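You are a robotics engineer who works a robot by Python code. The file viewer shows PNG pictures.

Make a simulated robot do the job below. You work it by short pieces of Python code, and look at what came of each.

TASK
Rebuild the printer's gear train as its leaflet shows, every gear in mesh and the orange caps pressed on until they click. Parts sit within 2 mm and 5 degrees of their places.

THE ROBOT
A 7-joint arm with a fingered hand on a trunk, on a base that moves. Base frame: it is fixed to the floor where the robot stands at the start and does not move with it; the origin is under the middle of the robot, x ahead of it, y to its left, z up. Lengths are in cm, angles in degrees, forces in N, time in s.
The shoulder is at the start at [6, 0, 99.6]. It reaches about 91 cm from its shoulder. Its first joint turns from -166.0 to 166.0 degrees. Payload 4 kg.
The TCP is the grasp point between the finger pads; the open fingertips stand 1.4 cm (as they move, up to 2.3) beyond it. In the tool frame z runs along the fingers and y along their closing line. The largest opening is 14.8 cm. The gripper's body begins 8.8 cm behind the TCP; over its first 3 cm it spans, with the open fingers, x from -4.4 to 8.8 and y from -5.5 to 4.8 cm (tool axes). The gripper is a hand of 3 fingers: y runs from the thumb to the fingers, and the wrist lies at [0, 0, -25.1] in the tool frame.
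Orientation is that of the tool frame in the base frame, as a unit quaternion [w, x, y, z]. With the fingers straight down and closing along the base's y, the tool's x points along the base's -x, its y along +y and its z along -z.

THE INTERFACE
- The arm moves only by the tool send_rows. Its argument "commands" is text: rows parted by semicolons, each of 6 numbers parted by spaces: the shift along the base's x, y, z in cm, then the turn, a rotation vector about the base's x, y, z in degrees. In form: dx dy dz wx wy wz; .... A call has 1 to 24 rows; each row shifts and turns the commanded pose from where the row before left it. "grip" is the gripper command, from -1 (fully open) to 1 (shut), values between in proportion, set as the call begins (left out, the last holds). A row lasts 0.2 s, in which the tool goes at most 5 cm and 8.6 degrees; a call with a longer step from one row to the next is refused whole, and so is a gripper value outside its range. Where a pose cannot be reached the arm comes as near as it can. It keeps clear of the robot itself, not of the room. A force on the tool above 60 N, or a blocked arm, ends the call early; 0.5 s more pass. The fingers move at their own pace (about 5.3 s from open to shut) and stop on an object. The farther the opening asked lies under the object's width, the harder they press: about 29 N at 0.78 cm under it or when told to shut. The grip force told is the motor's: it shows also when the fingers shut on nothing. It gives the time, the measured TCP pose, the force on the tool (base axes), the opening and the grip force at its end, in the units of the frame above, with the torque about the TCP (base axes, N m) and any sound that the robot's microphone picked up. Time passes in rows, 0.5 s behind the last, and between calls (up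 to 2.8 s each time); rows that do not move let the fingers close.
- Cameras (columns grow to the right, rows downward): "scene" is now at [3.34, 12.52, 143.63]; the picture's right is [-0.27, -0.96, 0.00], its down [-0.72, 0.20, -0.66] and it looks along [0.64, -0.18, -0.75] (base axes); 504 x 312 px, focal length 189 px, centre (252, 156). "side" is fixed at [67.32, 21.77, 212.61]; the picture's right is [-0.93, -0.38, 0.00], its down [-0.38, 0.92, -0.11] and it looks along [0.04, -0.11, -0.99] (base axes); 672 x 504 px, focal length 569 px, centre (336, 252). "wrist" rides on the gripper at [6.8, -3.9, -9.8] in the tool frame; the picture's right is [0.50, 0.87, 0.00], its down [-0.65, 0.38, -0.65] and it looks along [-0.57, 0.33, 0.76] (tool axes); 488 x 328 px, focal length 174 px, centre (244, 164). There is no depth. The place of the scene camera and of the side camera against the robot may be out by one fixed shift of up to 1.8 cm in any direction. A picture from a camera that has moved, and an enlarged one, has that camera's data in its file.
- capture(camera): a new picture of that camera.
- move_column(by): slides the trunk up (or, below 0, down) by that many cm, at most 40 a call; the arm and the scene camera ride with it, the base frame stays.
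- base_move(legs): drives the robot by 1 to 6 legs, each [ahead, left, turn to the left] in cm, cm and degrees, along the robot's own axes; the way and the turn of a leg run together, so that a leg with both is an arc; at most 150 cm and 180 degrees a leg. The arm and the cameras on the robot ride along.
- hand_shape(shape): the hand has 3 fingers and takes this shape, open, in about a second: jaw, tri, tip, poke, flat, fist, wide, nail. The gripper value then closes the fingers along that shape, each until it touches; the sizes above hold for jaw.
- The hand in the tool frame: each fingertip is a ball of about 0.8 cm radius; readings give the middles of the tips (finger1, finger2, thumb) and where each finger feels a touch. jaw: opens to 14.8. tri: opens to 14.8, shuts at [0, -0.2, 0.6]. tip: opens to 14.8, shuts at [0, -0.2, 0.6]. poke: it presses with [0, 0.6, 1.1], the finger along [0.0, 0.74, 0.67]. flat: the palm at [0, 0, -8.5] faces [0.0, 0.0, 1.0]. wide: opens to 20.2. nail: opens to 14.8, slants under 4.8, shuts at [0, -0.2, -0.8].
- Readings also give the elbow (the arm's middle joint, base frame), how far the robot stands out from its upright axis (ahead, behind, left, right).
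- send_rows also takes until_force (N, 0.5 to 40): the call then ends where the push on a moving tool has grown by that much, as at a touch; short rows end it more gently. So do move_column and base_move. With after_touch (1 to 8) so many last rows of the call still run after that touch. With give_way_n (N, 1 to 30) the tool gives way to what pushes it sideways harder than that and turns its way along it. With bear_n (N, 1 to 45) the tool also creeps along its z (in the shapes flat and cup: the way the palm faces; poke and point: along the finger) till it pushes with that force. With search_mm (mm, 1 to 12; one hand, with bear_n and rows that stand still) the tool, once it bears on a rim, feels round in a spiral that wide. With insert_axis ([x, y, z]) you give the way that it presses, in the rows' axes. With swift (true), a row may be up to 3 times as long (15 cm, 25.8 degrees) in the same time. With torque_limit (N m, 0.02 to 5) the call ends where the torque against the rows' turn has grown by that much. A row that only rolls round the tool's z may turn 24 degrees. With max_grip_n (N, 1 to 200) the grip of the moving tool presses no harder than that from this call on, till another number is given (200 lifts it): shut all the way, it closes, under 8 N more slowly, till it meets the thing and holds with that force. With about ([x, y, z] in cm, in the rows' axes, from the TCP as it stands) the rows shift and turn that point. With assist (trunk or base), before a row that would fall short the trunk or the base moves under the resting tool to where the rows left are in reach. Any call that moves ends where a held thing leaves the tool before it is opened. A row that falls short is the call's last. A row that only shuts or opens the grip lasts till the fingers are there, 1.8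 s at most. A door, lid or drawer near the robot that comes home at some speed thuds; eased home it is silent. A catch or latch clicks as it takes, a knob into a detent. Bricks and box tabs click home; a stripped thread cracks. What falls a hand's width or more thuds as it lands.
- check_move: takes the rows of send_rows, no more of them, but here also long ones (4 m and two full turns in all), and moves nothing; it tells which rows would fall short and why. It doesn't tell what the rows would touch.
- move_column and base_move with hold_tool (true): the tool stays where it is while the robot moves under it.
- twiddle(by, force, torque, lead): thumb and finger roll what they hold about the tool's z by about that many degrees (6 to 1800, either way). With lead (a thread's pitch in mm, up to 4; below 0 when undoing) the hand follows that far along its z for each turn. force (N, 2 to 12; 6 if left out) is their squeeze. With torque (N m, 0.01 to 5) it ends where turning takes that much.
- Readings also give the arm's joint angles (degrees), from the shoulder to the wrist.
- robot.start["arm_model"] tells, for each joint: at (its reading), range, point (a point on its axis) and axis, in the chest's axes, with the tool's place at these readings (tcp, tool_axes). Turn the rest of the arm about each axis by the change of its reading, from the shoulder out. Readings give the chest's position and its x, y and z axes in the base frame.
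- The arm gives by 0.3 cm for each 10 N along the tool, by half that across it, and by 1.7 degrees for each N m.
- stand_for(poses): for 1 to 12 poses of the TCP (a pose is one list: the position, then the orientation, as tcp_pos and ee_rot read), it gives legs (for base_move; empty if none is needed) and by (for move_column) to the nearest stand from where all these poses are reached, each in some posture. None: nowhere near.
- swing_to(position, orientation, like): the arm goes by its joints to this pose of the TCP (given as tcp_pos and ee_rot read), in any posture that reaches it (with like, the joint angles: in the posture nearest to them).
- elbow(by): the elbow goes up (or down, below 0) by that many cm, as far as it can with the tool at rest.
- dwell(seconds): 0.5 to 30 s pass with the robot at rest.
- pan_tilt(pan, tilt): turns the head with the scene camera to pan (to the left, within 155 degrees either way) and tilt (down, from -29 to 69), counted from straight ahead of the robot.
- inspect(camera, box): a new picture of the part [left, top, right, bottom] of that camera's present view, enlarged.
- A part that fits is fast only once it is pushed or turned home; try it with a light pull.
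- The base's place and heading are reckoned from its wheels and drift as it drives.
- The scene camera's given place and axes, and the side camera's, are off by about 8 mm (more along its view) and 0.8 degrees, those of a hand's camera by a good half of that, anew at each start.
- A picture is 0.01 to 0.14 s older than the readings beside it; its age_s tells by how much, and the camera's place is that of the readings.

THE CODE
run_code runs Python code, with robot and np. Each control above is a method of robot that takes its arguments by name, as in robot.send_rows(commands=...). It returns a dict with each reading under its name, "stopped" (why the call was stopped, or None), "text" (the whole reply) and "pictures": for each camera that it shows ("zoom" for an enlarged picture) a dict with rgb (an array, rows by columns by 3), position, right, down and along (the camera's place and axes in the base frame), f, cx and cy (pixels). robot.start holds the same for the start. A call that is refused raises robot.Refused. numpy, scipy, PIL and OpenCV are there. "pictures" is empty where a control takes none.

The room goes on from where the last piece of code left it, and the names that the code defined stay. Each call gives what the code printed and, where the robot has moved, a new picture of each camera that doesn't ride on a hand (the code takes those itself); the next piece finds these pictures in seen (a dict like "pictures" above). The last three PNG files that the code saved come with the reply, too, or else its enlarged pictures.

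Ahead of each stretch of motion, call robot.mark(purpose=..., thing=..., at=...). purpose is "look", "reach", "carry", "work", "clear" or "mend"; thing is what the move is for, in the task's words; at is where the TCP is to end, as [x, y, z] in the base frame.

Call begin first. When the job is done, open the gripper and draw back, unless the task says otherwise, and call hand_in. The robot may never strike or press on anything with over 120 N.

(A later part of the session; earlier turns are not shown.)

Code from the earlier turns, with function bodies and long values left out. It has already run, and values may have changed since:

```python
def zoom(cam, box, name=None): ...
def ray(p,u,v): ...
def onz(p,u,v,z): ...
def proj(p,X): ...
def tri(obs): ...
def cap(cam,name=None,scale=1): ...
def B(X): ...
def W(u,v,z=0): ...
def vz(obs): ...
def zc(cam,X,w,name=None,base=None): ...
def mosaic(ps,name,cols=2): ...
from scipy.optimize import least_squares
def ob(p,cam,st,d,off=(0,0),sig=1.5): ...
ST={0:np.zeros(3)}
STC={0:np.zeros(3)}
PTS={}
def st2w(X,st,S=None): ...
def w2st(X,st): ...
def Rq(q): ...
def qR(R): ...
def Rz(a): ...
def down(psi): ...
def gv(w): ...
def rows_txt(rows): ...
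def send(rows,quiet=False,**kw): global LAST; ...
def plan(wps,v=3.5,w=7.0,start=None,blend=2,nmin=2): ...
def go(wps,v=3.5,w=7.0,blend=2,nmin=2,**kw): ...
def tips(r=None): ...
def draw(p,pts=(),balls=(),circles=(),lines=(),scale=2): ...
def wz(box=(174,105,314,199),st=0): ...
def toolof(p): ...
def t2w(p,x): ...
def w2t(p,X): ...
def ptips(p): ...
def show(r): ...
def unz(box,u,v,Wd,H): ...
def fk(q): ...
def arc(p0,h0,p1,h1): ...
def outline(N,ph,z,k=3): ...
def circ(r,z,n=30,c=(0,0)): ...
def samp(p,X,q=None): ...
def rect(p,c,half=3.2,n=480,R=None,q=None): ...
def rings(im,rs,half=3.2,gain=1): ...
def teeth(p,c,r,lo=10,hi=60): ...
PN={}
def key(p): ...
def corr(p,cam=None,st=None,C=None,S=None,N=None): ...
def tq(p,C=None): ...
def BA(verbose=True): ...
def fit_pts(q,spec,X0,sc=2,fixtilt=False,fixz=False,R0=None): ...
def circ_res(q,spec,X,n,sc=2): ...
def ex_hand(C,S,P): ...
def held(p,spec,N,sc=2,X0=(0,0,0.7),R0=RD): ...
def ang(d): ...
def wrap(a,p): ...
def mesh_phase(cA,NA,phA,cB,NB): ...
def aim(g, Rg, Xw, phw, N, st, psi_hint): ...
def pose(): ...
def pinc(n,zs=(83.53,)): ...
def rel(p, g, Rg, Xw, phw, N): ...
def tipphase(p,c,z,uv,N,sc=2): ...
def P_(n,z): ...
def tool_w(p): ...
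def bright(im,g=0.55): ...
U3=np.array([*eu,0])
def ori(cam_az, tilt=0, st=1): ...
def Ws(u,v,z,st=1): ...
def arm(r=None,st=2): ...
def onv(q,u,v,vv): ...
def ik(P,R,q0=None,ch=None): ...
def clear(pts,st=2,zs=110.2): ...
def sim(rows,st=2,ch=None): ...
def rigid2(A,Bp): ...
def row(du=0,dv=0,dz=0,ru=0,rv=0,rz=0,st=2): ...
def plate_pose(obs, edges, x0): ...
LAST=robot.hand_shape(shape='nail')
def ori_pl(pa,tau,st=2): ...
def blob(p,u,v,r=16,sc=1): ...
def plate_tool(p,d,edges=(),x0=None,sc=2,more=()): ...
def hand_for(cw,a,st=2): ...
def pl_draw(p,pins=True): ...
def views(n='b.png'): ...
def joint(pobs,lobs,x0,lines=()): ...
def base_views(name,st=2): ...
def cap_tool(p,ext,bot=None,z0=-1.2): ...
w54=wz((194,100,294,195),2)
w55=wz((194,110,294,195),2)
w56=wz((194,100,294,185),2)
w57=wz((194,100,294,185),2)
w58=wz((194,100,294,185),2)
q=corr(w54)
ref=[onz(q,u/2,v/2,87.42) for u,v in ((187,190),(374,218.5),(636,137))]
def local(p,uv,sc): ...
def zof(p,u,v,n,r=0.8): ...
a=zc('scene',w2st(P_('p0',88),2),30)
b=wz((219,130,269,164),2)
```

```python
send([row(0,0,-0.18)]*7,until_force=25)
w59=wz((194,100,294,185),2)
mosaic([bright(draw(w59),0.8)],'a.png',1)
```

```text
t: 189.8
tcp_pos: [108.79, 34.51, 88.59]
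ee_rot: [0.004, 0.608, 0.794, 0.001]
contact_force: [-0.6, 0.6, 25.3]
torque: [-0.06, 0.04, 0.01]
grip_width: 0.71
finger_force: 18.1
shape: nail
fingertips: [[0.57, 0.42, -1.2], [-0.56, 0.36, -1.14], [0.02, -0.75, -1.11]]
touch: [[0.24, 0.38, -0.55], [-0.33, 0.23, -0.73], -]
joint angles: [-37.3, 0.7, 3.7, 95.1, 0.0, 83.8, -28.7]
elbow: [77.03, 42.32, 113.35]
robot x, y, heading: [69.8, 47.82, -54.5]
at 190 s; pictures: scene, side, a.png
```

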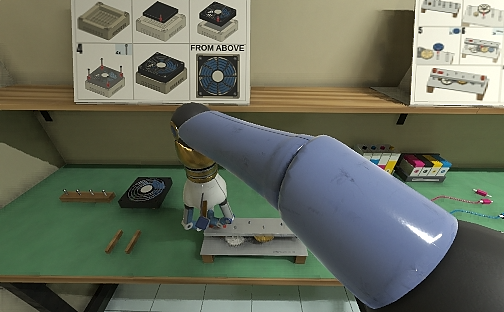

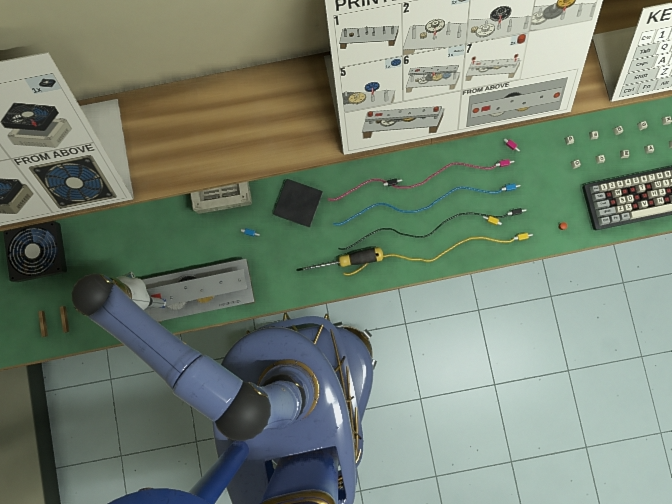

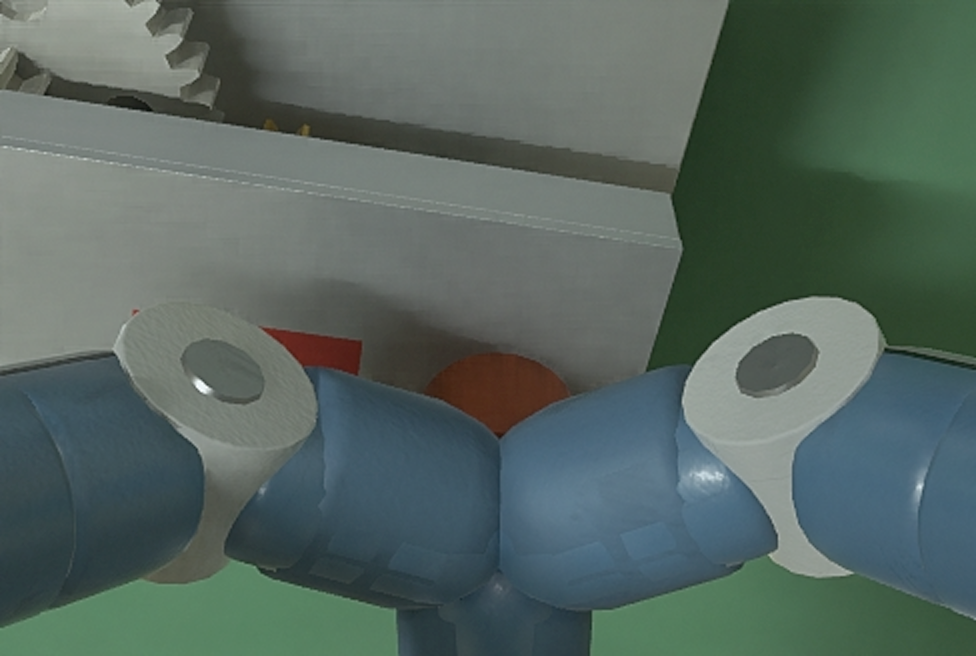

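```python
print(local(w59,[(133,309),(362,341),(683,246)],2),zof(w59,499/2,352/2,'p0'))
send([row(0,0,0.9),row(0,0,0.9)],quiet=True);print(LAST['tcp_pos'],LAST['contact_force'])
send([row()]*3,grip=gv(2.5),quiet=True);print(LAST['grip_width'])
dz=87.68-pose()[0][2]
send([row(0,0,dz*.3),row(0,0,dz*.45),row(0,0,dz*.25)],quiet=True)
send([row()]*4,grip=1,max_grip_n=6)
w60=wz((194,110,294,195),2)
send([row(0,0,0.06)]*2+[row()]*3)
w61=wz((194,110,294,195),2)
mosaic([bright(x['rgb'],.8) for x in (w60,w61)],'a.png')
```

```text
[ 0.02 -0.02 -0.09  0.08  0.   -0.05 -0.61  0.13 -0.05] 87.57
[108.83, 34.48, 89.46] [-1.1, -0.7, -0.4]
2.46
t: 194.6
tcp_pos: [108.87, 34.39, 87.58]
ee_rot: [-0.001, 0.609, 0.793, 0.0]
contact_force: [1.7, -0.3, 0.3]
mean force: [0.45, -0.7, 0.3]
torque: [0.02, -0.02, 0.0]
grip_width: 1.22
finger_force: 4.6
shape: nail
fingertips: [[1.1, 0.7, -0.91], [-1.3, 0.73, -0.75], [-0.01, -1.26, -0.8]]
touch: [[0.57, 0.41, -1.02], [-0.89, 0.57, -0.78], [-0.05, -0.7, -0.99]]
joint angles: [-37.1, 0.9, 3.9, 96.5, 0.0, 82.7, -28.7]
elbow: [77.21, 42.07, 113.3]
robot x, y, heading: [69.8, 47.81, -54.5]
t: 195.7
tcp_pos: [108.88, 34.44, 87.68]
ee_rot: [-0.001, 0.609, 0.793, 0.0]
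contact_force: [0.5, -0.8, -2.3]
mean force: [0.36, -0.25, -2.18]
torque: [0.02, -0.02, 0.01]
grip_width: 1.12
finger_force: 5.6
shape: nail
fingertips: [[1.15, 0.59, -0.87], [-1.25, 0.71, -0.83], [-0.01, -1.26, -0.8]]
touch: [[0.53, 0.49, -0.9], [-0.79, 0.5, -0.89], [-0.03, -0.7, -0.83]]
joint angles: [-37.1, 1.0, 3.9, 96.3, 0.0, 82.9, -28.7]
elbow: [77.46, 41.94, 113.57]
robot x, y, heading: [69.8, 47.82, -54.5]
at 196 s; pictures: scene, side, a.png
```

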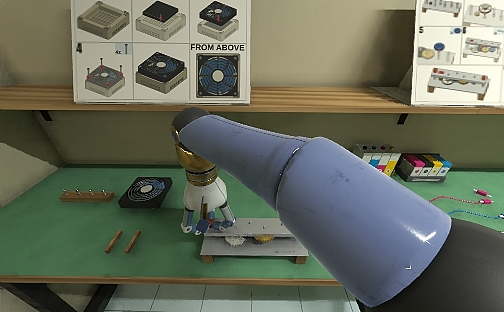

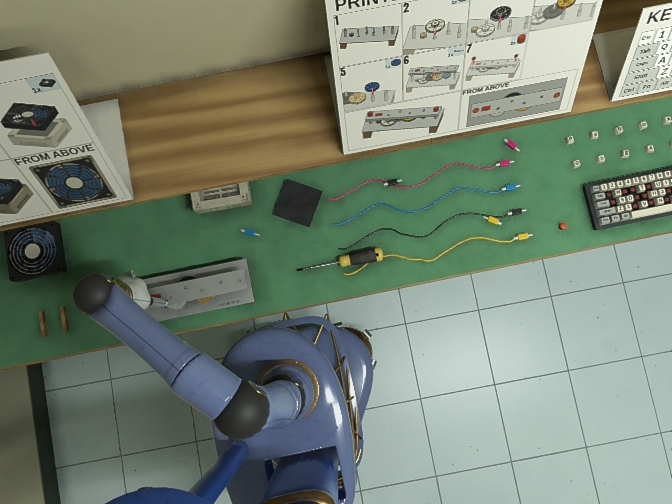

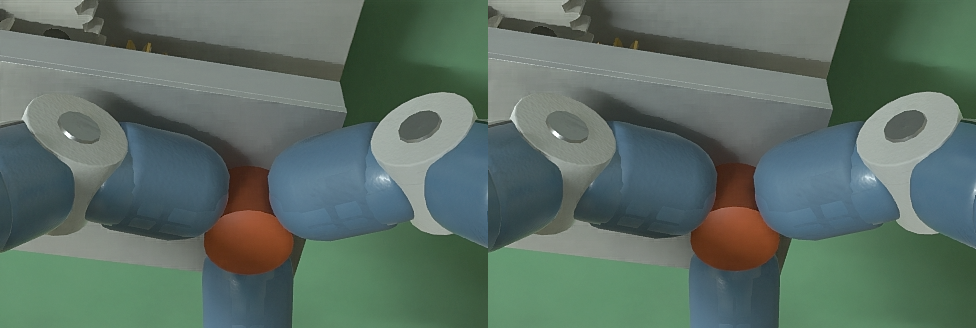

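```python
p,R=pose()
robot.mark(purpose='clear',thing='orange cap',at=[p[0],p[1],90])
send([row(),row(0,0,0.3),row(0,0,1.0)],grip=gv(2.9),quiet=True);print(LAST['grip_width'],LAST.get('touch'))
C1=B(PTS['cap1']);print(C1)
robot.mark(purpose='reach',thing='second orange cap',at=list(Ws(C1[0],C1[1],79.95,2)))
LAST=robot.move_column(by=15);print(LAST['stopped'],LAST['tcp_pos'])
LAST=robot.base_move(legs=[[-1.5,-16,0]]);show(LAST)
ST[3]=ST[2].copy();STC[3]=STC[2].copy()
rows=plan([(Ws(25,-10,98,3),ori(70,0,3)),(Ws(C1[0]+4,C1[1],88,3),ori(42,0,3)),(Ws(C1[0],C1[1],83.2,3),ori(40,0,3))],v=4.0,w=6,blend=1.5)
print(len(rows));ck=robot.check_move(commands=rows_txt(rows[:24]))['text'];print(ck);sim(rows,3)
if ck.startswith('every row') and not LAST.get('cut short'):
    send(rows)
    w62=wz((174,90,314,184),3);X=PTS['cap1'];print(B(tool_w(w62)[0]))
    mosaic([draw(w62,circles=[(X,0.8),([X[0],X[1],79.9],.8)])],'a.png',1)
    bv=base_views('b.png',3)
```

```text
2.76 None
[-20.77  -6.92  81.23]
None [108.8, 34.41, 104.08]
t: 201.8
tcp_pos: [94.75, 26.42, 103.97]
ee_rot: [-0.001, 0.608, 0.794, 0.0]
contact_force: [-0.5, -0.1, 0.5]
torque: [0.02, 0.02, 0.0]
grip_width: 2.76
finger_force: 0.1
shape: nail
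fingertips: [[1.93, 1.07, -0.85], [-2.06, 1.06, -0.81], [0.07, -2.16, -0.78]]
joint angles: [-39.2, 0.8, 1.7, 94.0, 0.1, 85.2, -28.8]
elbow: [63.27, 33.86, 128.37]
robot x, y, heading: [55.96, 39.94, -54.7]
23
every row is in reach
fingertips at the last pose, as now bent (base frame): [[30.9, -18.7, 84.1], [28.1, -21.4, 84.1], [27.2, -17.7, 84.1]]
min clearance [10.64 12.67] ik err 1.995631748741289e-08 q [ 65.24  55.32   1.7   45.57  -1.44  79.1  -73.67]
t: 207.0
tcp_pos: [28.58, -19.17, 83.15]
ee_rot: [-0.001, 0.924, 0.383, 0.001]
contact_force: [-0.1, -0.3, -0.3]
torque: [-0.02, -0.04, -0.01]
grip_width: 2.76
finger_force: 0.0
shape: nail
fingertips: [[1.93, 1.07, -0.85], [-2.06, 1.06, -0.81], [0.07, -2.16, -0.78]]
joint angles: [50.6, 59.6, -38.8, 45.7, 32.9, 82.8, -87.0]
elbow: [49.05, 6.3, 109.54]
robot x, y, heading: [56.0, 39.96, -54.7]
[-20.72  -6.76  82.88]
at 207 s; pictures: scene, side, a.png, b.png
```

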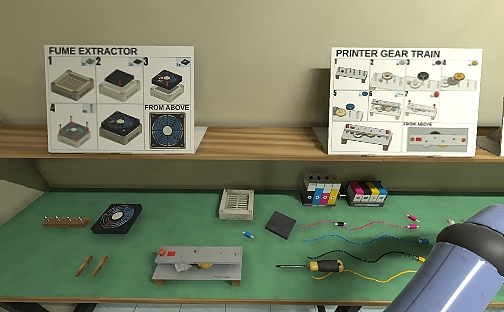

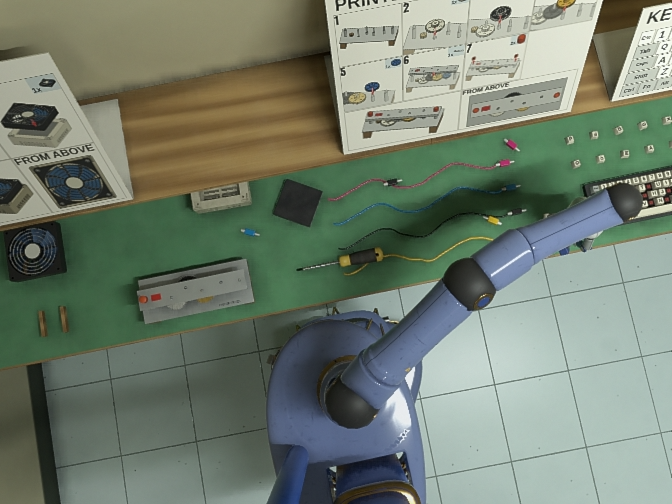

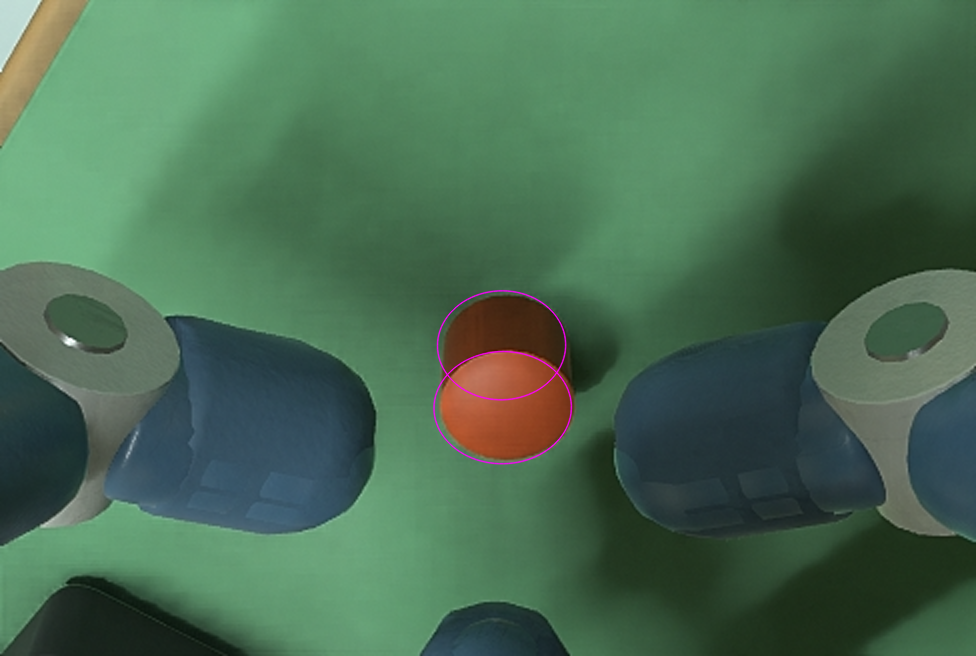

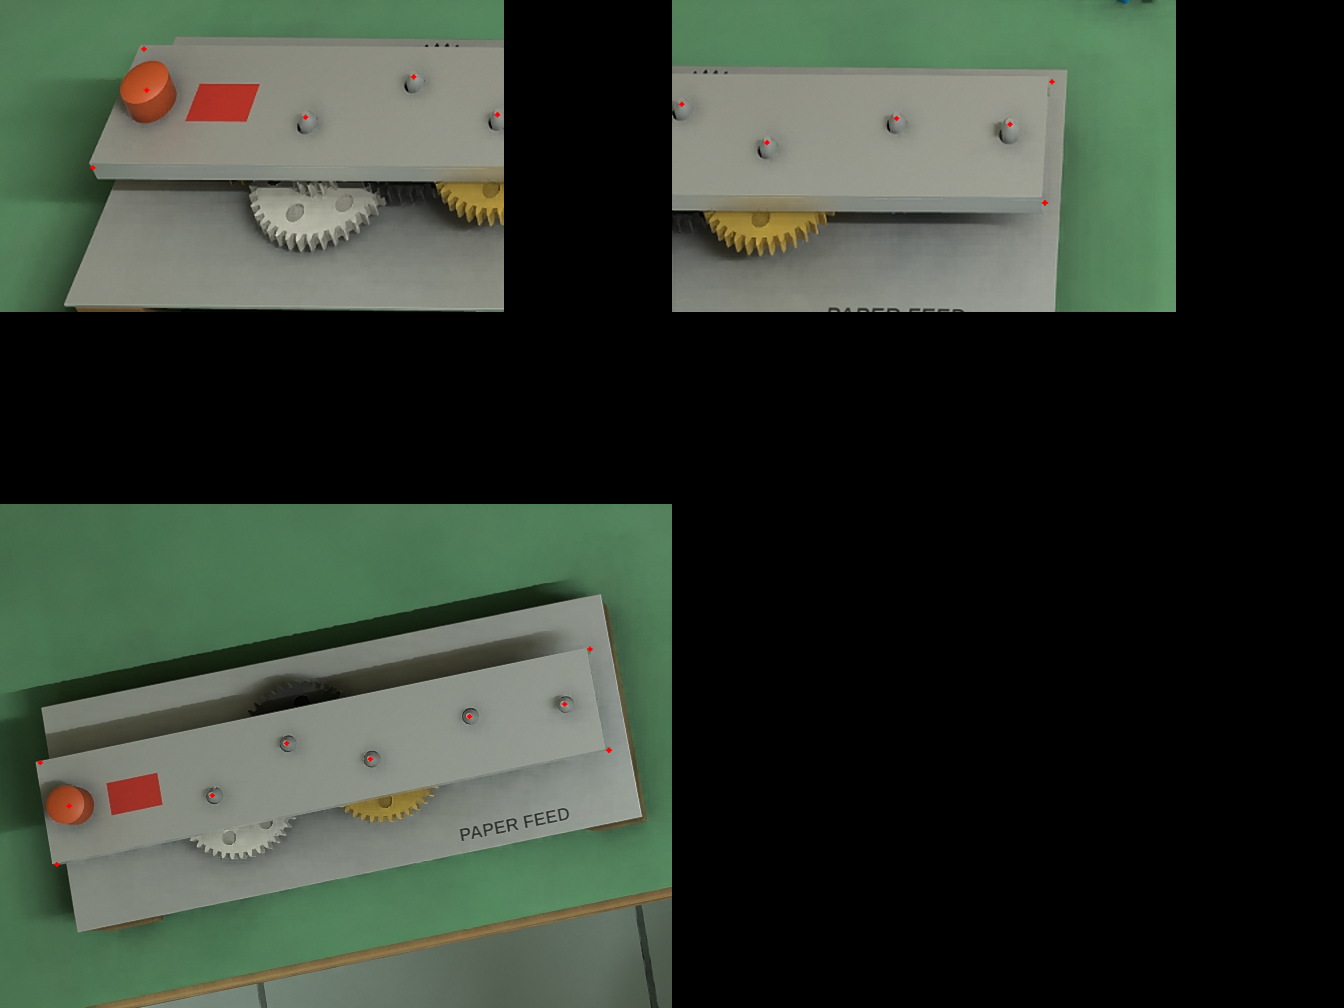

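```python
lf=zoom('scene',[322,44,486,158],'b.png')
X=onz(corr(w62),508/2,405/2,81.17);T,R=tool_w(w62);d=Rz(-ST[3][2]).apply(X-T);print(d)
send([[d[0]/2,d[1]/2,-0.5,0,0,0]]*2+[[0,0,-0.5,0,0,0]]*3+[[0,0,-0.15,0,0,0]]*8,until_force=3)
if LAST['stopped'] and LAST['tcp_pos'][2]<80.35:
    send([row(0,0,0.02)]+[[0]*6]*3,grip=1,max_grip_n=8)
    robot.mark(purpose='carry',thing='second orange cap',at=list(w2st(P_('p5',87.5),3)))
    if 1.0<LAST['grip_width']<1.8: send([row(0,0,0.4),row(0,0,0.8),row(0.3,0,1.0)])
w63=wz((194,115,294,195),3)
mosaic([bright(draw(w63),0.7)],'a.png',1)
```

```text
[ 0.12 -0.16 -1.71]
t: 210.0
tcp_pos: [28.84, -19.54, 79.88]
ee_rot: [-0.001, 0.924, 0.383, 0.0]
contact_force: [-0.1, -0.5, 1.1]
torque: [-0.03, 0.01, 0.01]
grip_width: 2.9
finger_force: 0.1
shape: nail
fingertips: [[1.92, 1.18, -0.8], [-2.06, 1.06, -0.81], [0.07, -2.16, -0.78]]
touch: [-, [-1.6, 0.99, -0.07], [0.0, -2.15, 0.0]]
joint angles: [49.2, 61.6, -40.1, 48.5, 35.2, 79.2, -88.2]
elbow: [49.08, 5.5, 108.29]
robot x, y, heading: [56.0, 39.96, -54.7]
stopped in row 13: the force on the tool changed by as much as was asked; the commanded pose now lies on the row's line, as far along as the tool got
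t: 211.9
tcp_pos: [28.84, -19.53, 79.85]
ee_rot: [0.0, 0.924, 0.383, 0.0]
contact_force: [-0.3, -0.3, -0.1]
mean force: [-0.26, 0.07, 0.01]
torque: [0.01, -0.01, 0.02]
grip_width: 1.28
finger_force: 7.6
shape: nail
fingertips: [[1.11, 0.7, -0.85], [-1.08, 0.58, -0.85], [-0.02, -1.39, -0.91]]
touch: [[0.69, 0.34, -0.85], [-0.73, 0.3, -0.87], [-0.01, -0.79, -0.93]]
joint angles: [49.2, 61.7, -40.1, 48.5, 35.3, 79.2, -88.3]
elbow: [49.55, 5.24, 108.3]
robot x, y, heading: [56.0, 39.96, -54.7]
t: 212.9
tcp_pos: [29.08, -19.21, 82.07]
ee_rot: [-0.001, 0.924, 0.383, 0.0]
contact_force: [-0.4, -0.4, 0.3]
torque: [-0.01, 0.0, -0.01]
grip_width: 1.28
finger_force: 8.0
shape: nail
fingertips: [[1.11, 0.7, -0.85], [-1.08, 0.58, -0.85], [-0.02, -1.39, -0.91]]
touch: [[0.78, 0.31, -0.87], [-0.72, 0.28, -0.89], [-0.01, -0.77, -0.89]]
joint angles: [49.1, 59.9, -40.3, 47.9, 34.4, 81.3, -87.7]
elbow: [49.82, 6.06, 109.09]
robot x, y, heading: [56.0, 39.96, -54.7]
at 213 s; pictures: scene, side, b.png, a.png
```

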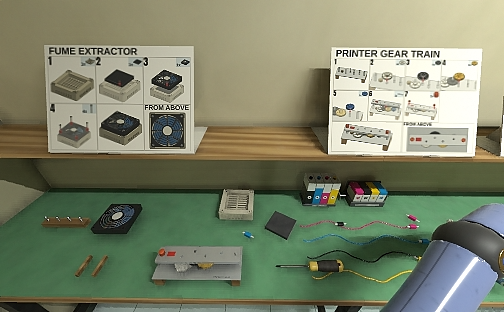

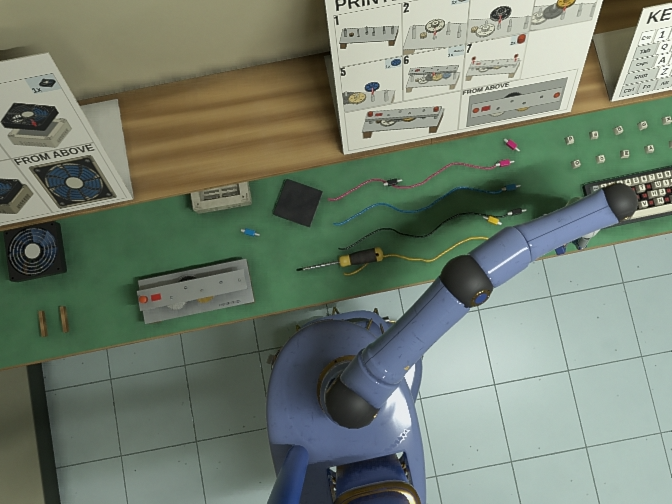

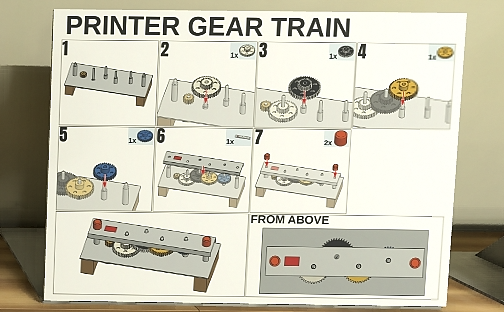

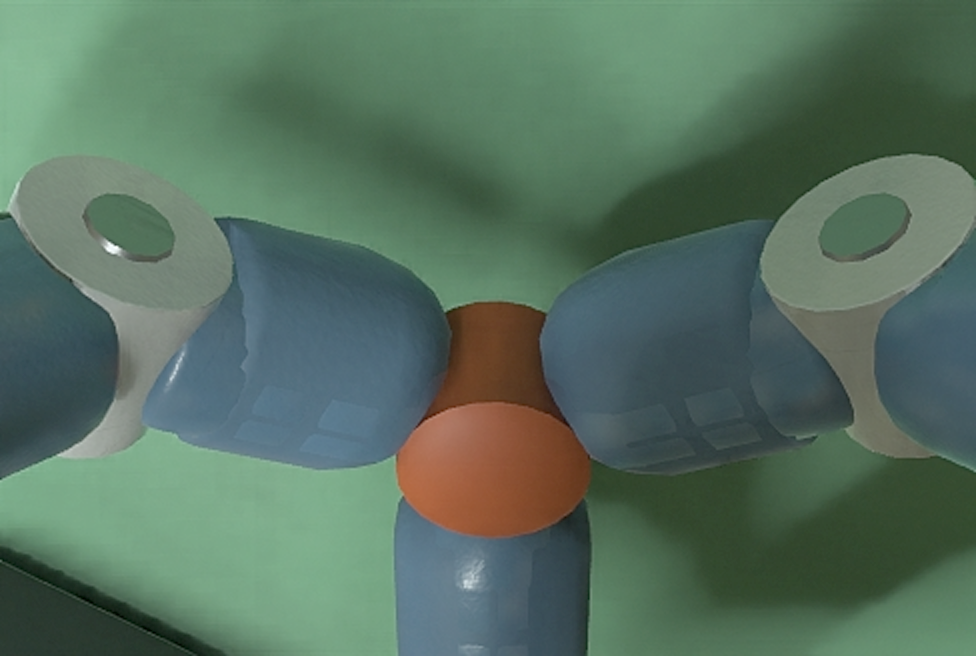

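```python
g=cap_tool(w63,[(396,468),(591,470),(494,402),(494,537)],(497,301),-1.3)
Rt=ori(90,0,3);P=w2st(PTS['p5']+[0,0,1.8],3)-Rt.apply(g)
rows=plan([(Ws(-12,-7.5,88,3),ori(44,0,3)),(Ws(25,-11,92,3),ori(68,0,3)),(P+Rz(-ST[3][2]).apply(-3*U3+[0,0,1.0]),Rt),(P,Rt)],v=4.0,w=6,blend=1.0)
print(len(rows),robot.check_move(commands=rows_txt(rows[:24]))['text'])
send(rows)
w64=wz((194,100,294,195),3);print(B(tool_w(w64)[0]))
mosaic([bright(draw(w64,circles=[(PTS['p5'],0.13)]),0.8)],'a.png',1)
w64a=wz((130,40,290,148),3);w64b=wz((280,70,440,178),3)
mosaic([w64a,w64b],'b.png')
```

```text
cap [-0.03 -0.02  0.79] [ 0.02  0.02 -0.02 -0.02] 0.8702668876151781
21 every row is in reach
fingertips at the last pose, as now bent (base frame): [[92.3, 23.5, 91.1], [92.4, 21.2, 91.1], [90.3, 22.2, 91.1]]
t: 217.6
tcp_pos: [91.74, 22.29, 90.26]
ee_rot: [0.001, 0.675, 0.738, 0.0]
contact_force: [-0.8, -0.4, -0.6]
torque: [-0.01, -0.04, 0.0]
grip_width: 1.28
finger_force: 7.8
shape: nail
fingertips: [[1.21, 0.59, -0.97], [-1.19, 0.65, -0.95], [-0.02, -1.39, -0.91]]
touch: [[0.69, 0.33, -0.93], [-0.69, 0.27, -0.93], [0.0, -0.79, -0.99]]
joint angles: [-36.5, 2.4, -3.4, 117.4, 0.1, 60.1, -26.7]
elbow: [64.14, 33.2, 128.31]
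robot x, y, heading: [56.0, 39.96, -54.7]
[54.65 -9.26 90.12]
at 218 s; pictures: scene, side, a.png, b.png
```

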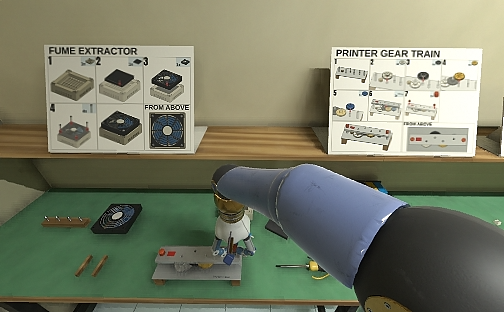

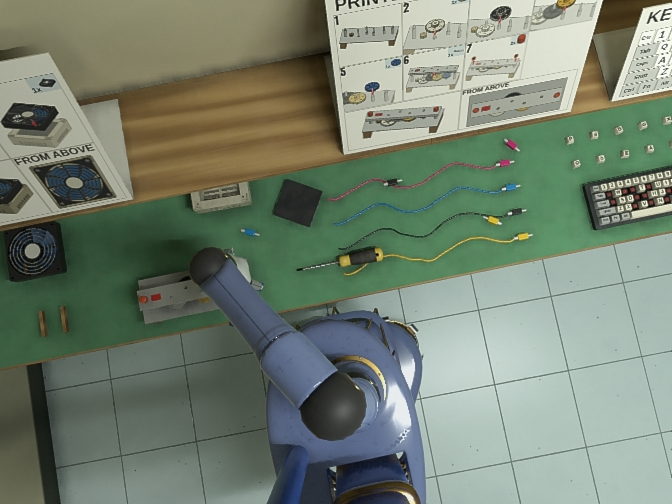

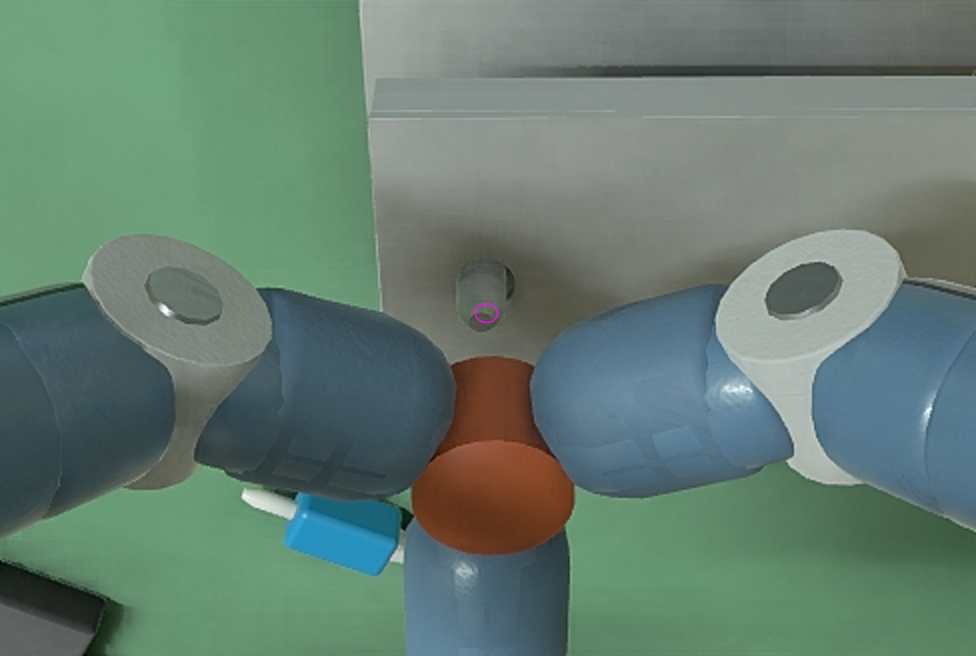

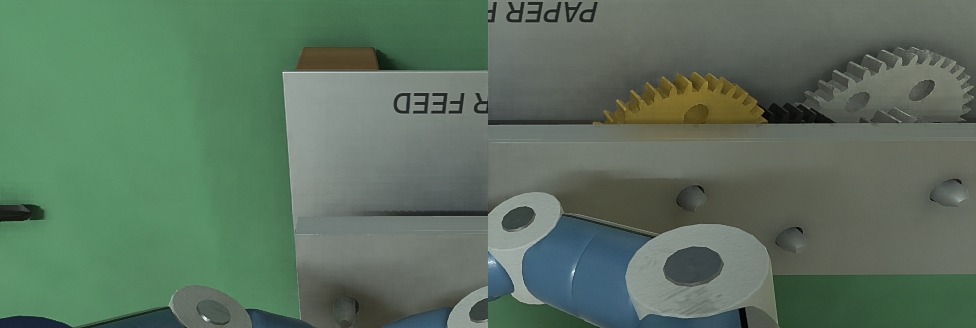

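```python
ob(w64,'wrist',3,dict(p5=(480/2,323/2)),sig=1.0);ob(w64a,'wrist',3,dict(c3=(282.5,71.5)),sig=1.0);ob(w64b,'wrist',3,dict(p3=(696,208),p2=(799,249),p1=(960,202)),(488,0),sig=1.5)
ob(w62,'wrist',3,dict(cap1=(508/2,405/2)),sig=2)
BA()
g=cap_tool(w64,[(412,496),(575,497),(493,440),(493,555)],(493,356),-1.3)
T,R=tool_w(w64);d=Rz(-ST[3][2]).apply(PTS['p5']-(T+R.apply(g)));print(d)
assert np.abs(d[:2]).max()<0.35
send([[d[0]/3,d[1]/3,-0.5,0,0,0]]*3+[row(0,0,-0.15)]*13,until_force=7)
w65=wz((194,110,294,195),3);print(B(tool_w(w65)[0]))
mosaic([bright(draw(w65,circles=[(P_('p5',87.42),0.8),(P_('p5',88.7),0.8)]),0.8)],'a.png',1)
```

```text
rms 0.3307348101399363 {'side': array([-0.22,  0.49,  0.3 ,  0.46, -0.28,  0.26]), 'scene': array([ 0.29,  0.68, -0.35,  0.31,  0.34, -0.28]), 'wrist': array([-0.07, -0.18, -0.22, -0.03, -0.05,  0.14])} {0: array([0., 0., 0.]), 1: array([-0.5 , -0.52, -1.3 ]), 2: array([-0.5 , -0.51, -1.26]), 3: array([-0.51, -0.35, -1.3 ])}
cap [-0.01 -0.03  0.79] [ 0.01  0.01 -0.01 -0.01] 0.8640620125556999
[-0.11 -0.11 -1.84]
t: 220.9
tcp_pos: [91.6, 22.3, 87.46]
ee_rot: [0.001, 0.675, 0.738, 0.001]
contact_force: [0.2, 0.2, 1.5]
torque: [-0.01, 0.02, -0.01]
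grip_width: 1.33
finger_force: 8.5
shape: nail
fingertips: [[1.13, 0.63, -1.08], [-1.19, 0.65, -0.95], [-0.02, -1.39, -0.91]]
touch: [[0.7, 0.25, -0.98], [-0.7, 0.32, -0.93], [-0.06, -0.91, -0.95]]
joint angles: [-36.2, 4.3, -3.4, 120.4, 0.4, 55.2, -27.1]
elbow: [64.93, 33.04, 127.74]
robot x, y, heading: [56.0, 39.96, -54.7]
stopped in row 14: the force on the tool changed by as much as was asked; the commanded pose now lies on the row's line, as far along as the tool got
[54.45 -9.11 87.52]
at 221 s; pictures: scene, side, a.png
```

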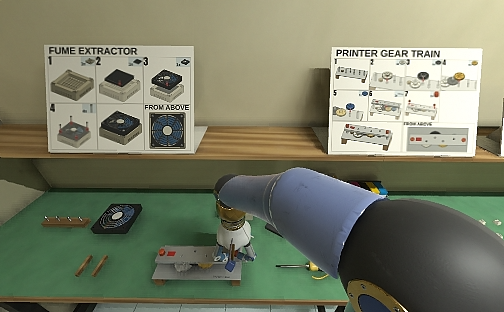

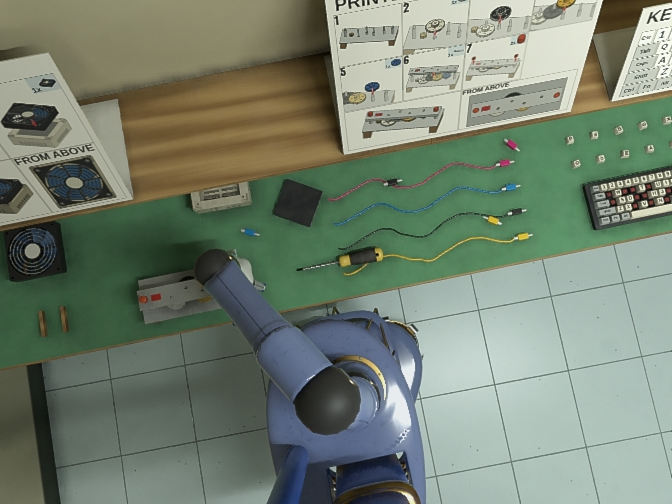

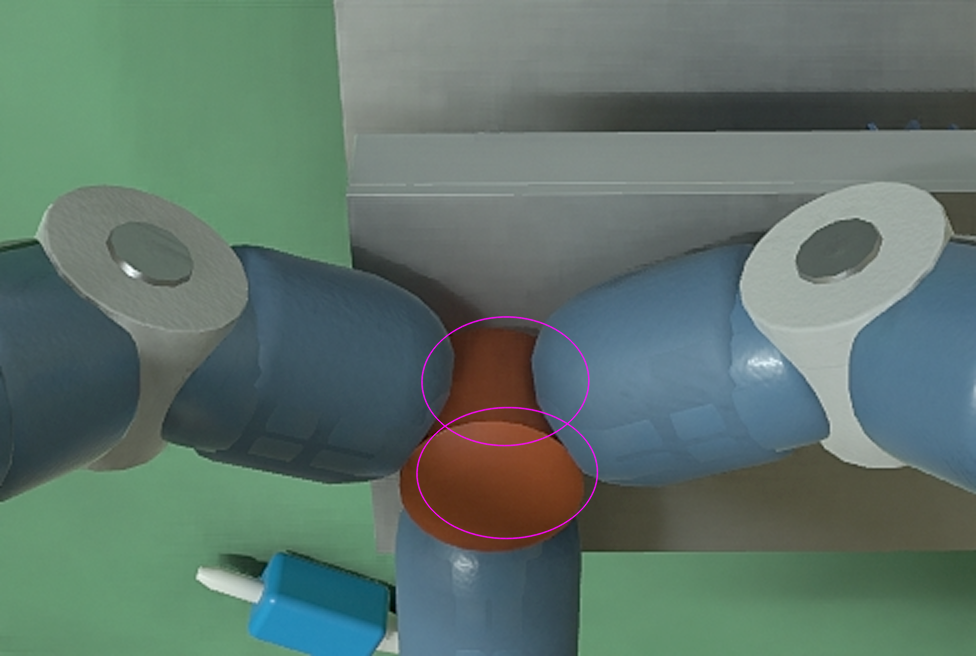

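```python
robot.mark(purpose='work',thing='second orange cap',at=list(w2st(P_('p5',88.8),3)))
send([row(),row(0,0,0.7),row(0,0,1.0),row(0,0,0.35)],grip=gv(2.3),quiet=True);print(LAST['grip_width'],LAST.get('touch'))
w66=wz((194,100,294,185),3)
send([row()]*3+[row(0,0,-0.1)],grip=gv(0.3),max_grip_n=200,quiet=True);print(LAST['grip_width'],LAST.get('touch'),LAST['tcp_pos'])
w67=wz((194,100,294,185),3)
if LAST.get('touch') is None:
    send([row(0,0,-0.3)]+[row(0,0,-0.14)]*13,until_force=24)
w68=wz((194,100,294,185),3)
mosaic([bright(x['rgb'],0.8) for x in (w66,w67,w68)],'a.png')
```

```text
2.29 None
0.28 None [91.56, 22.19, 89.47]
t: 227.5
tcp_pos: [91.62, 22.04, 88.93]
ee_rot: [0.004, 0.674, 0.738, 0.003]
contact_force: [1.3, -1.0, 3.8]
torque: [-0.01, 0.04, 0.01]
grip_width: 0.33
finger_force: 16.0
shape: nail
fingertips: [[0.57, 0.3, -1.05], [-0.58, 0.34, -0.92], [-0.01, -0.7, -1.01]]
joint angles: [-35.9, 2.9, -3.1, 119.2, 0.3, 57.3, -27.0]
elbow: [64.06, 33.0, 127.82]
robot x, y, heading: [56.01, 39.96, -54.7]
stopped in row 11: the force on the tool changed by as much as was asked; the commanded pose now lies on the row's line, as far along as the tool got
at 227 s; pictures: scene, side, a.png
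```

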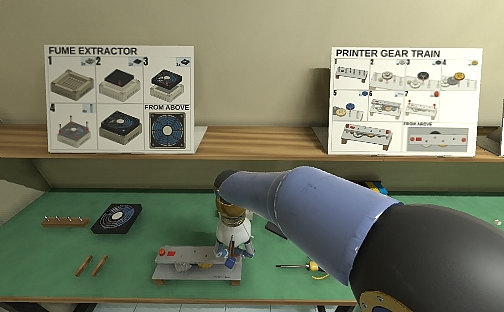

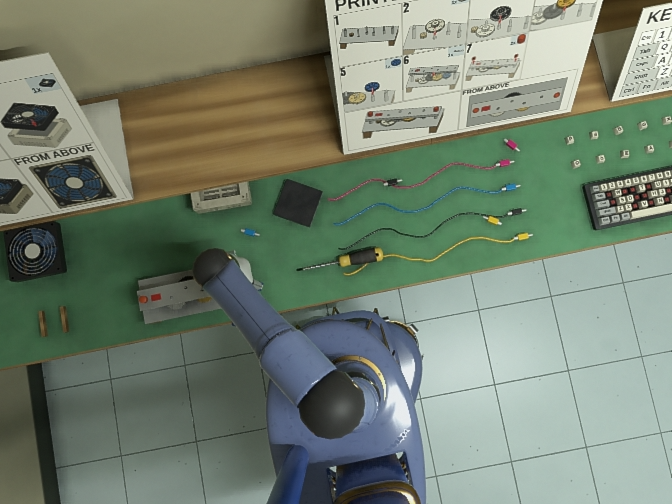

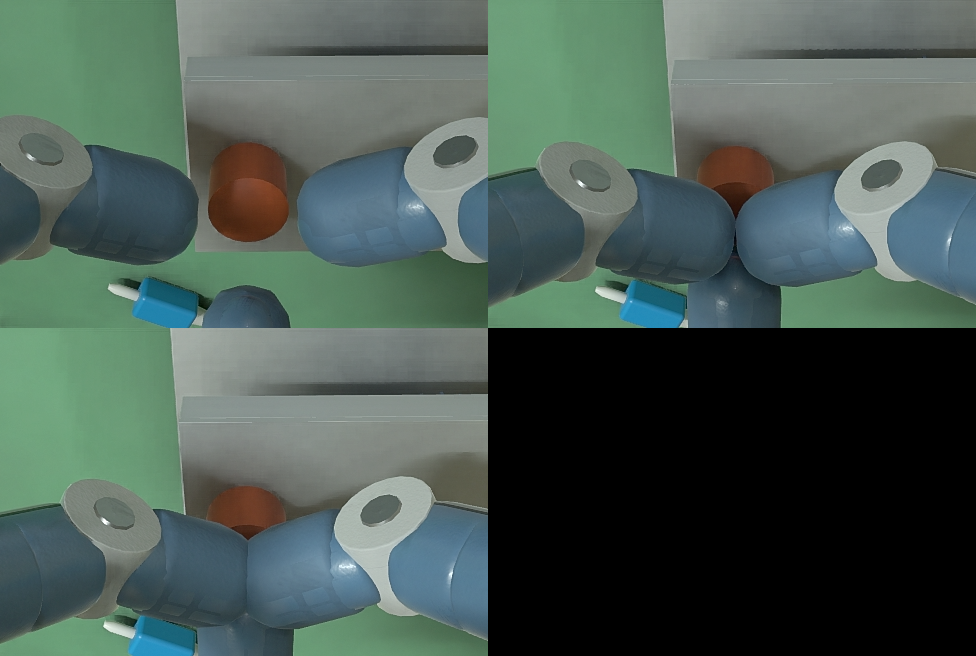

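```python
def edge_y(p,u,v0,v1,kind):
    im=p['rgb'].astype(float)[:,u-3:u+4].mean(1);s_=im[:,0]-im[:,2] if kind=='cap' else im.mean(1)
    if kind=='cap':
        a,b=s_[v0:v0+3].mean(),s_[v1-3:v1].mean();return v0+(1-np.clip((s_[v0:v1]-a)/(b-a),0,1)).sum()
q=corr(w64);ref=[onz(q,368/2,118/2,87.42),onz(q,960/2,116/2,87.42),onz(q,375/2,79/2,86.42)]
def local2(p,k1,e,kb):
    def res(x):
        q=corr(p,N={key(p):np.r_[x,0,0,0]});P=proj(q,np.array(ref));t=(e[0]-P[0,0])/(P[1,0]-P[0,0])
        return np.r_[P[0]-k1,P[0,1]+t*(P[1,1]-P[0,1])-e[1],P[2]-kb,x/0.1*0.5]
    so=least_squares(res,np.zeros(3));PN[key(p)]=np.r_[so.x,0,0,0];return so.fun
for p,k1,e,kb,v in ((w66,(184,80),(480,78.5),(188,57),142),(w67,(183.5,83),(480,81.5),(187.5,59.5),146),(w68,(178.5,93.5),(480,92.5),(183,68.5),157)):
    f=local2(p,k1,e,kb);y=edge_y(p,247,v-6,v+6,'cap');print(f,y,zof(p,247,y,'p5'))
for p,u,v in ((w56,249,154),(w58,249,158),(w59,249,176)):
    y=edge_y(p,u,v-6,v+6,'cap');print(y,zof(p,u,y,'p0'))
```

```text
[ 0.26  0.08 -0.12 -0.28  0.09 -0.09  0.38  0.13] 142.5805128205128 87.62
[ 0.24 -0.05 -0.01 -0.23  0.12  0.23  0.56  0.21] 146.2369624885636 87.63
[ 0.4   0.42 -0.68 -0.35  0.3   0.69  0.29  0.27] 158.00505050505052 87.6
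153.00938477580814 87.67
158.59922555663118 87.59
176.4693593314763 87.58
at 227 s; pictures: none, as the robot has not moved
```

```python
send([row(0,0,-0.25)]*3+[row(0,0,-0.12)]*9,until_force=31)
w69=wz((194,100,294,185),3)
mosaic([bright(x['rgb'],0.8) for x in (w68,w69)],'a.png')
```

```text
t: 229.8
tcp_pos: [91.67, 22.02, 88.95]
ee_rot: [0.0, 0.675, 0.738, 0.0]
contact_force: [1.2, -1.1, 7.5]
torque: [0.0, 0.07, 0.01]
grip_width: 0.27
finger_force: 11.7
shape: nail
fingertips: [[0.55, 0.5, -1.09], [-0.58, 0.34, -0.92], [0.07, -0.7, -1.05]]
touch: [-, -, [-0.09, -0.34, -0.57]]
joint angles: [-35.8, 3.5, -2.9, 118.5, 0.0, 58.1, -26.8]
elbow: [64.6, 33.2, 128.07]
robot x, y, heading: [56.01, 39.96, -54.7]
stopped in row 9: the force on the tool changed by as much as was asked; the commanded pose now lies on the row's line, as far along as the tool got
at 230 s; pictures: scene, side, a.png
```

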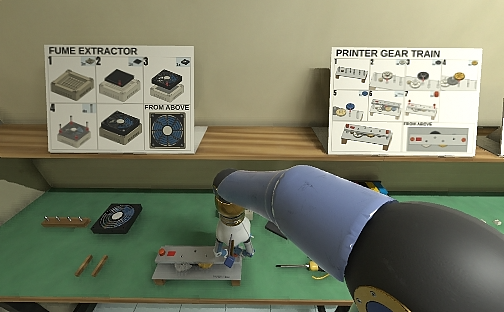

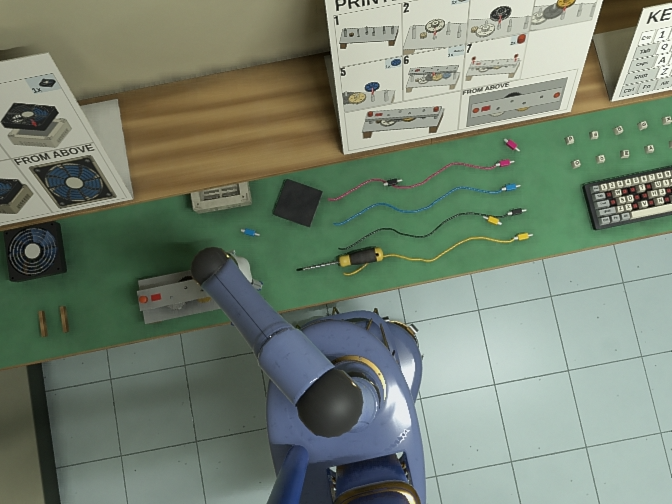

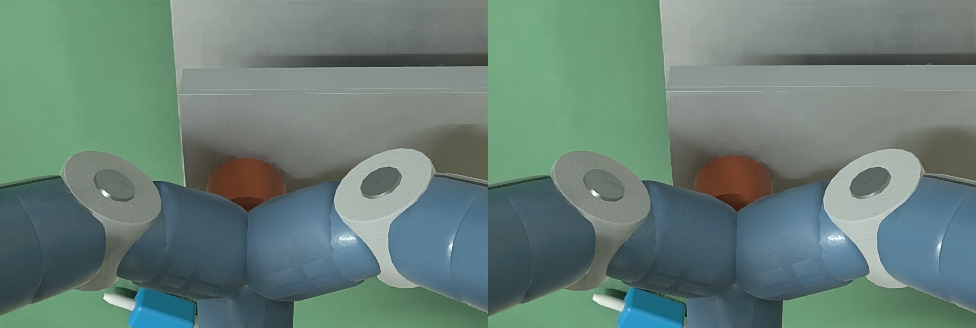

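```python
for n,p in dict(w55=w55,w56=w56,w57=w57,w58=w58,w59=w59,w65=w65,w66=w66,w67=w67,w68=w68,w69=w69).items(): print(n,p['r']['t'],p['r'].get('heard'))
print(LAST['text'])
a=wz((222,125,266,155),3);b=zc('scene',w2st(P_('p5',88),3),24);c_=zc('scene',w2st(P_('p0',88),3),24)
mosaic([bright(x['rgb'],.7) for x in (a,b,c_)],'a.png')
```

```text
w55 181.7 None
w56 183.6 None
w57 185.4 None
w58 187.9 snap
w59 189.8 None
w65 220.9 None
w66 222.8 snap
w67 224.7 None
w68 227.5 None
w69 229.8 None
t: 229.8
tcp_pos: [91.67, 22.02, 88.95]
ee_rot: [0.0, 0.675, 0.738, 0.0]
contact_force: [1.2, -1.1, 7.5]
torque: [0.0, 0.07, 0.01]
grip_width: 0.27
finger_force: 11.7
shape: nail
fingertips: [[0.55, 0.5, -1.09], [-0.58, 0.34, -0.92], [0.07, -0.7, -1.05]]
touch: [-, -, [-0.09, -0.34, -0.57]]
joint angles: [-35.8, 3.5, -2.9, 118.5, 0.0, 58.1, -26.8]
elbow: [64.6, 33.2, 128.07]
joints allow a turn about the tool's z of: [200.0, -140.0]
trunk travel left (down, up): [-38.2, 20.8]
robot x, y, heading: [56.01, 39.96, -54.7]
stands out: [41.7, 32.0, 32.9, 29.3]
chest position: [55.6, 39.97, 94.64]
chest axes: [[0.5795, -0.815, 0.0002], [0.815, 0.5795, 0.0], [-0.0001, 0.0002, 1.0]]
head pan, tilt: [0.1, 33.0]
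stopped in row 9: the force on the tool changed by as much as was asked; the commanded pose now lies on the row's line, as far along as the tool got
at 230 s; pictures: a.png
```

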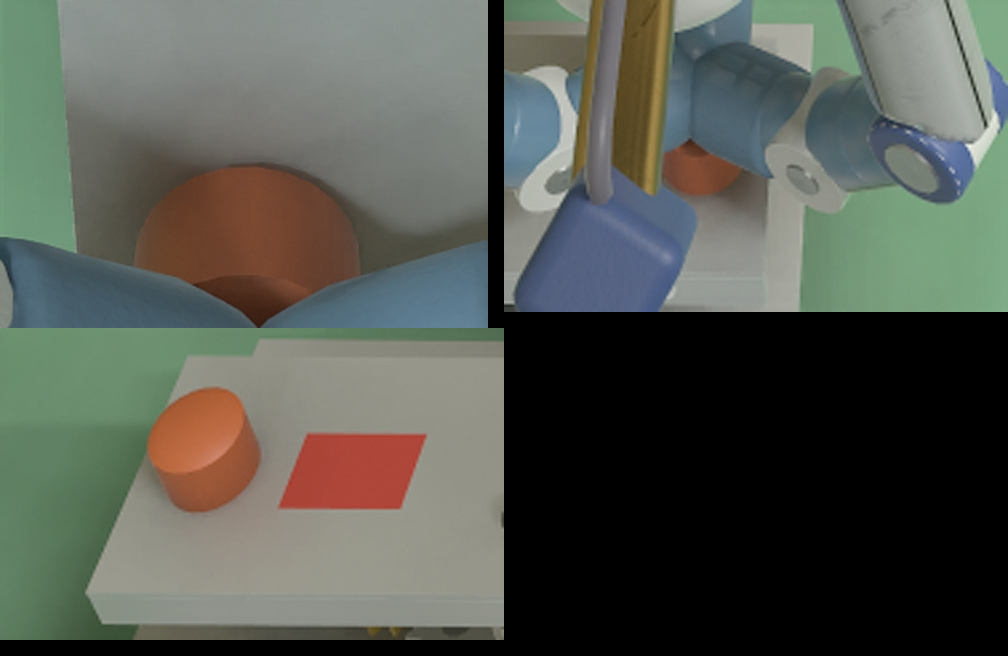

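```python
def sq(rows,**kw):
    send(rows,quiet=True,**kw);print(LAST['tcp_pos'],LAST['contact_force'],LAST.get('mean force'),LAST['grip_width'],LAST['finger_force'],LAST.get('heard'),LAST['stopped'])
sq([row(0,0,0.4),row(0,0,0.5)])
sq([row()]*3,grip=gv(2.5))
w70=wz((194,100,294,185),3)
assert LAST['grip_width']>2.2
dz=87.68-pose()[0][2]
sq([row(0,0,dz*.3),row(0,0,dz*.45),row(0,0,dz*.25)])
sq([row()]*4,grip=1,max_grip_n=6)
w71=wz((194,110,294,195),3)
sq([row(0,0,0.07)]*2+[row()]*3)
w72=wz((194,110,294,195),3)
mosaic([bright(x['rgb'],.8) for x in (w71,w72,w70)],'a.png')
```

```text
[91.52, 22.18, 89.73] [-0.6, 0.0, -0.6] None 0.21 0.1 None stopped in row 2: the held thing left the tool; the commanded pose is now the measured one
[91.53, 22.19, 89.73] [0.7, -0.3, 0.6] [0.1, 0.12, 0.07] 2.4 0.1 None None
[91.41, 22.05, 87.71] [0.8, -0.6, 0.4] None 2.4 0.1 None None
[91.42, 22.05, 87.67] [1.4, -0.1, -0.1] [0.4, -0.13, 0.04] 1.27 5.5 None None
[91.43, 22.07, 87.75] [0.0, 0.2, -3.3] [0.07, -0.32, -2.92] 1.25 6.1 None None
at 236 s; pictures: scene, side, a.png
```

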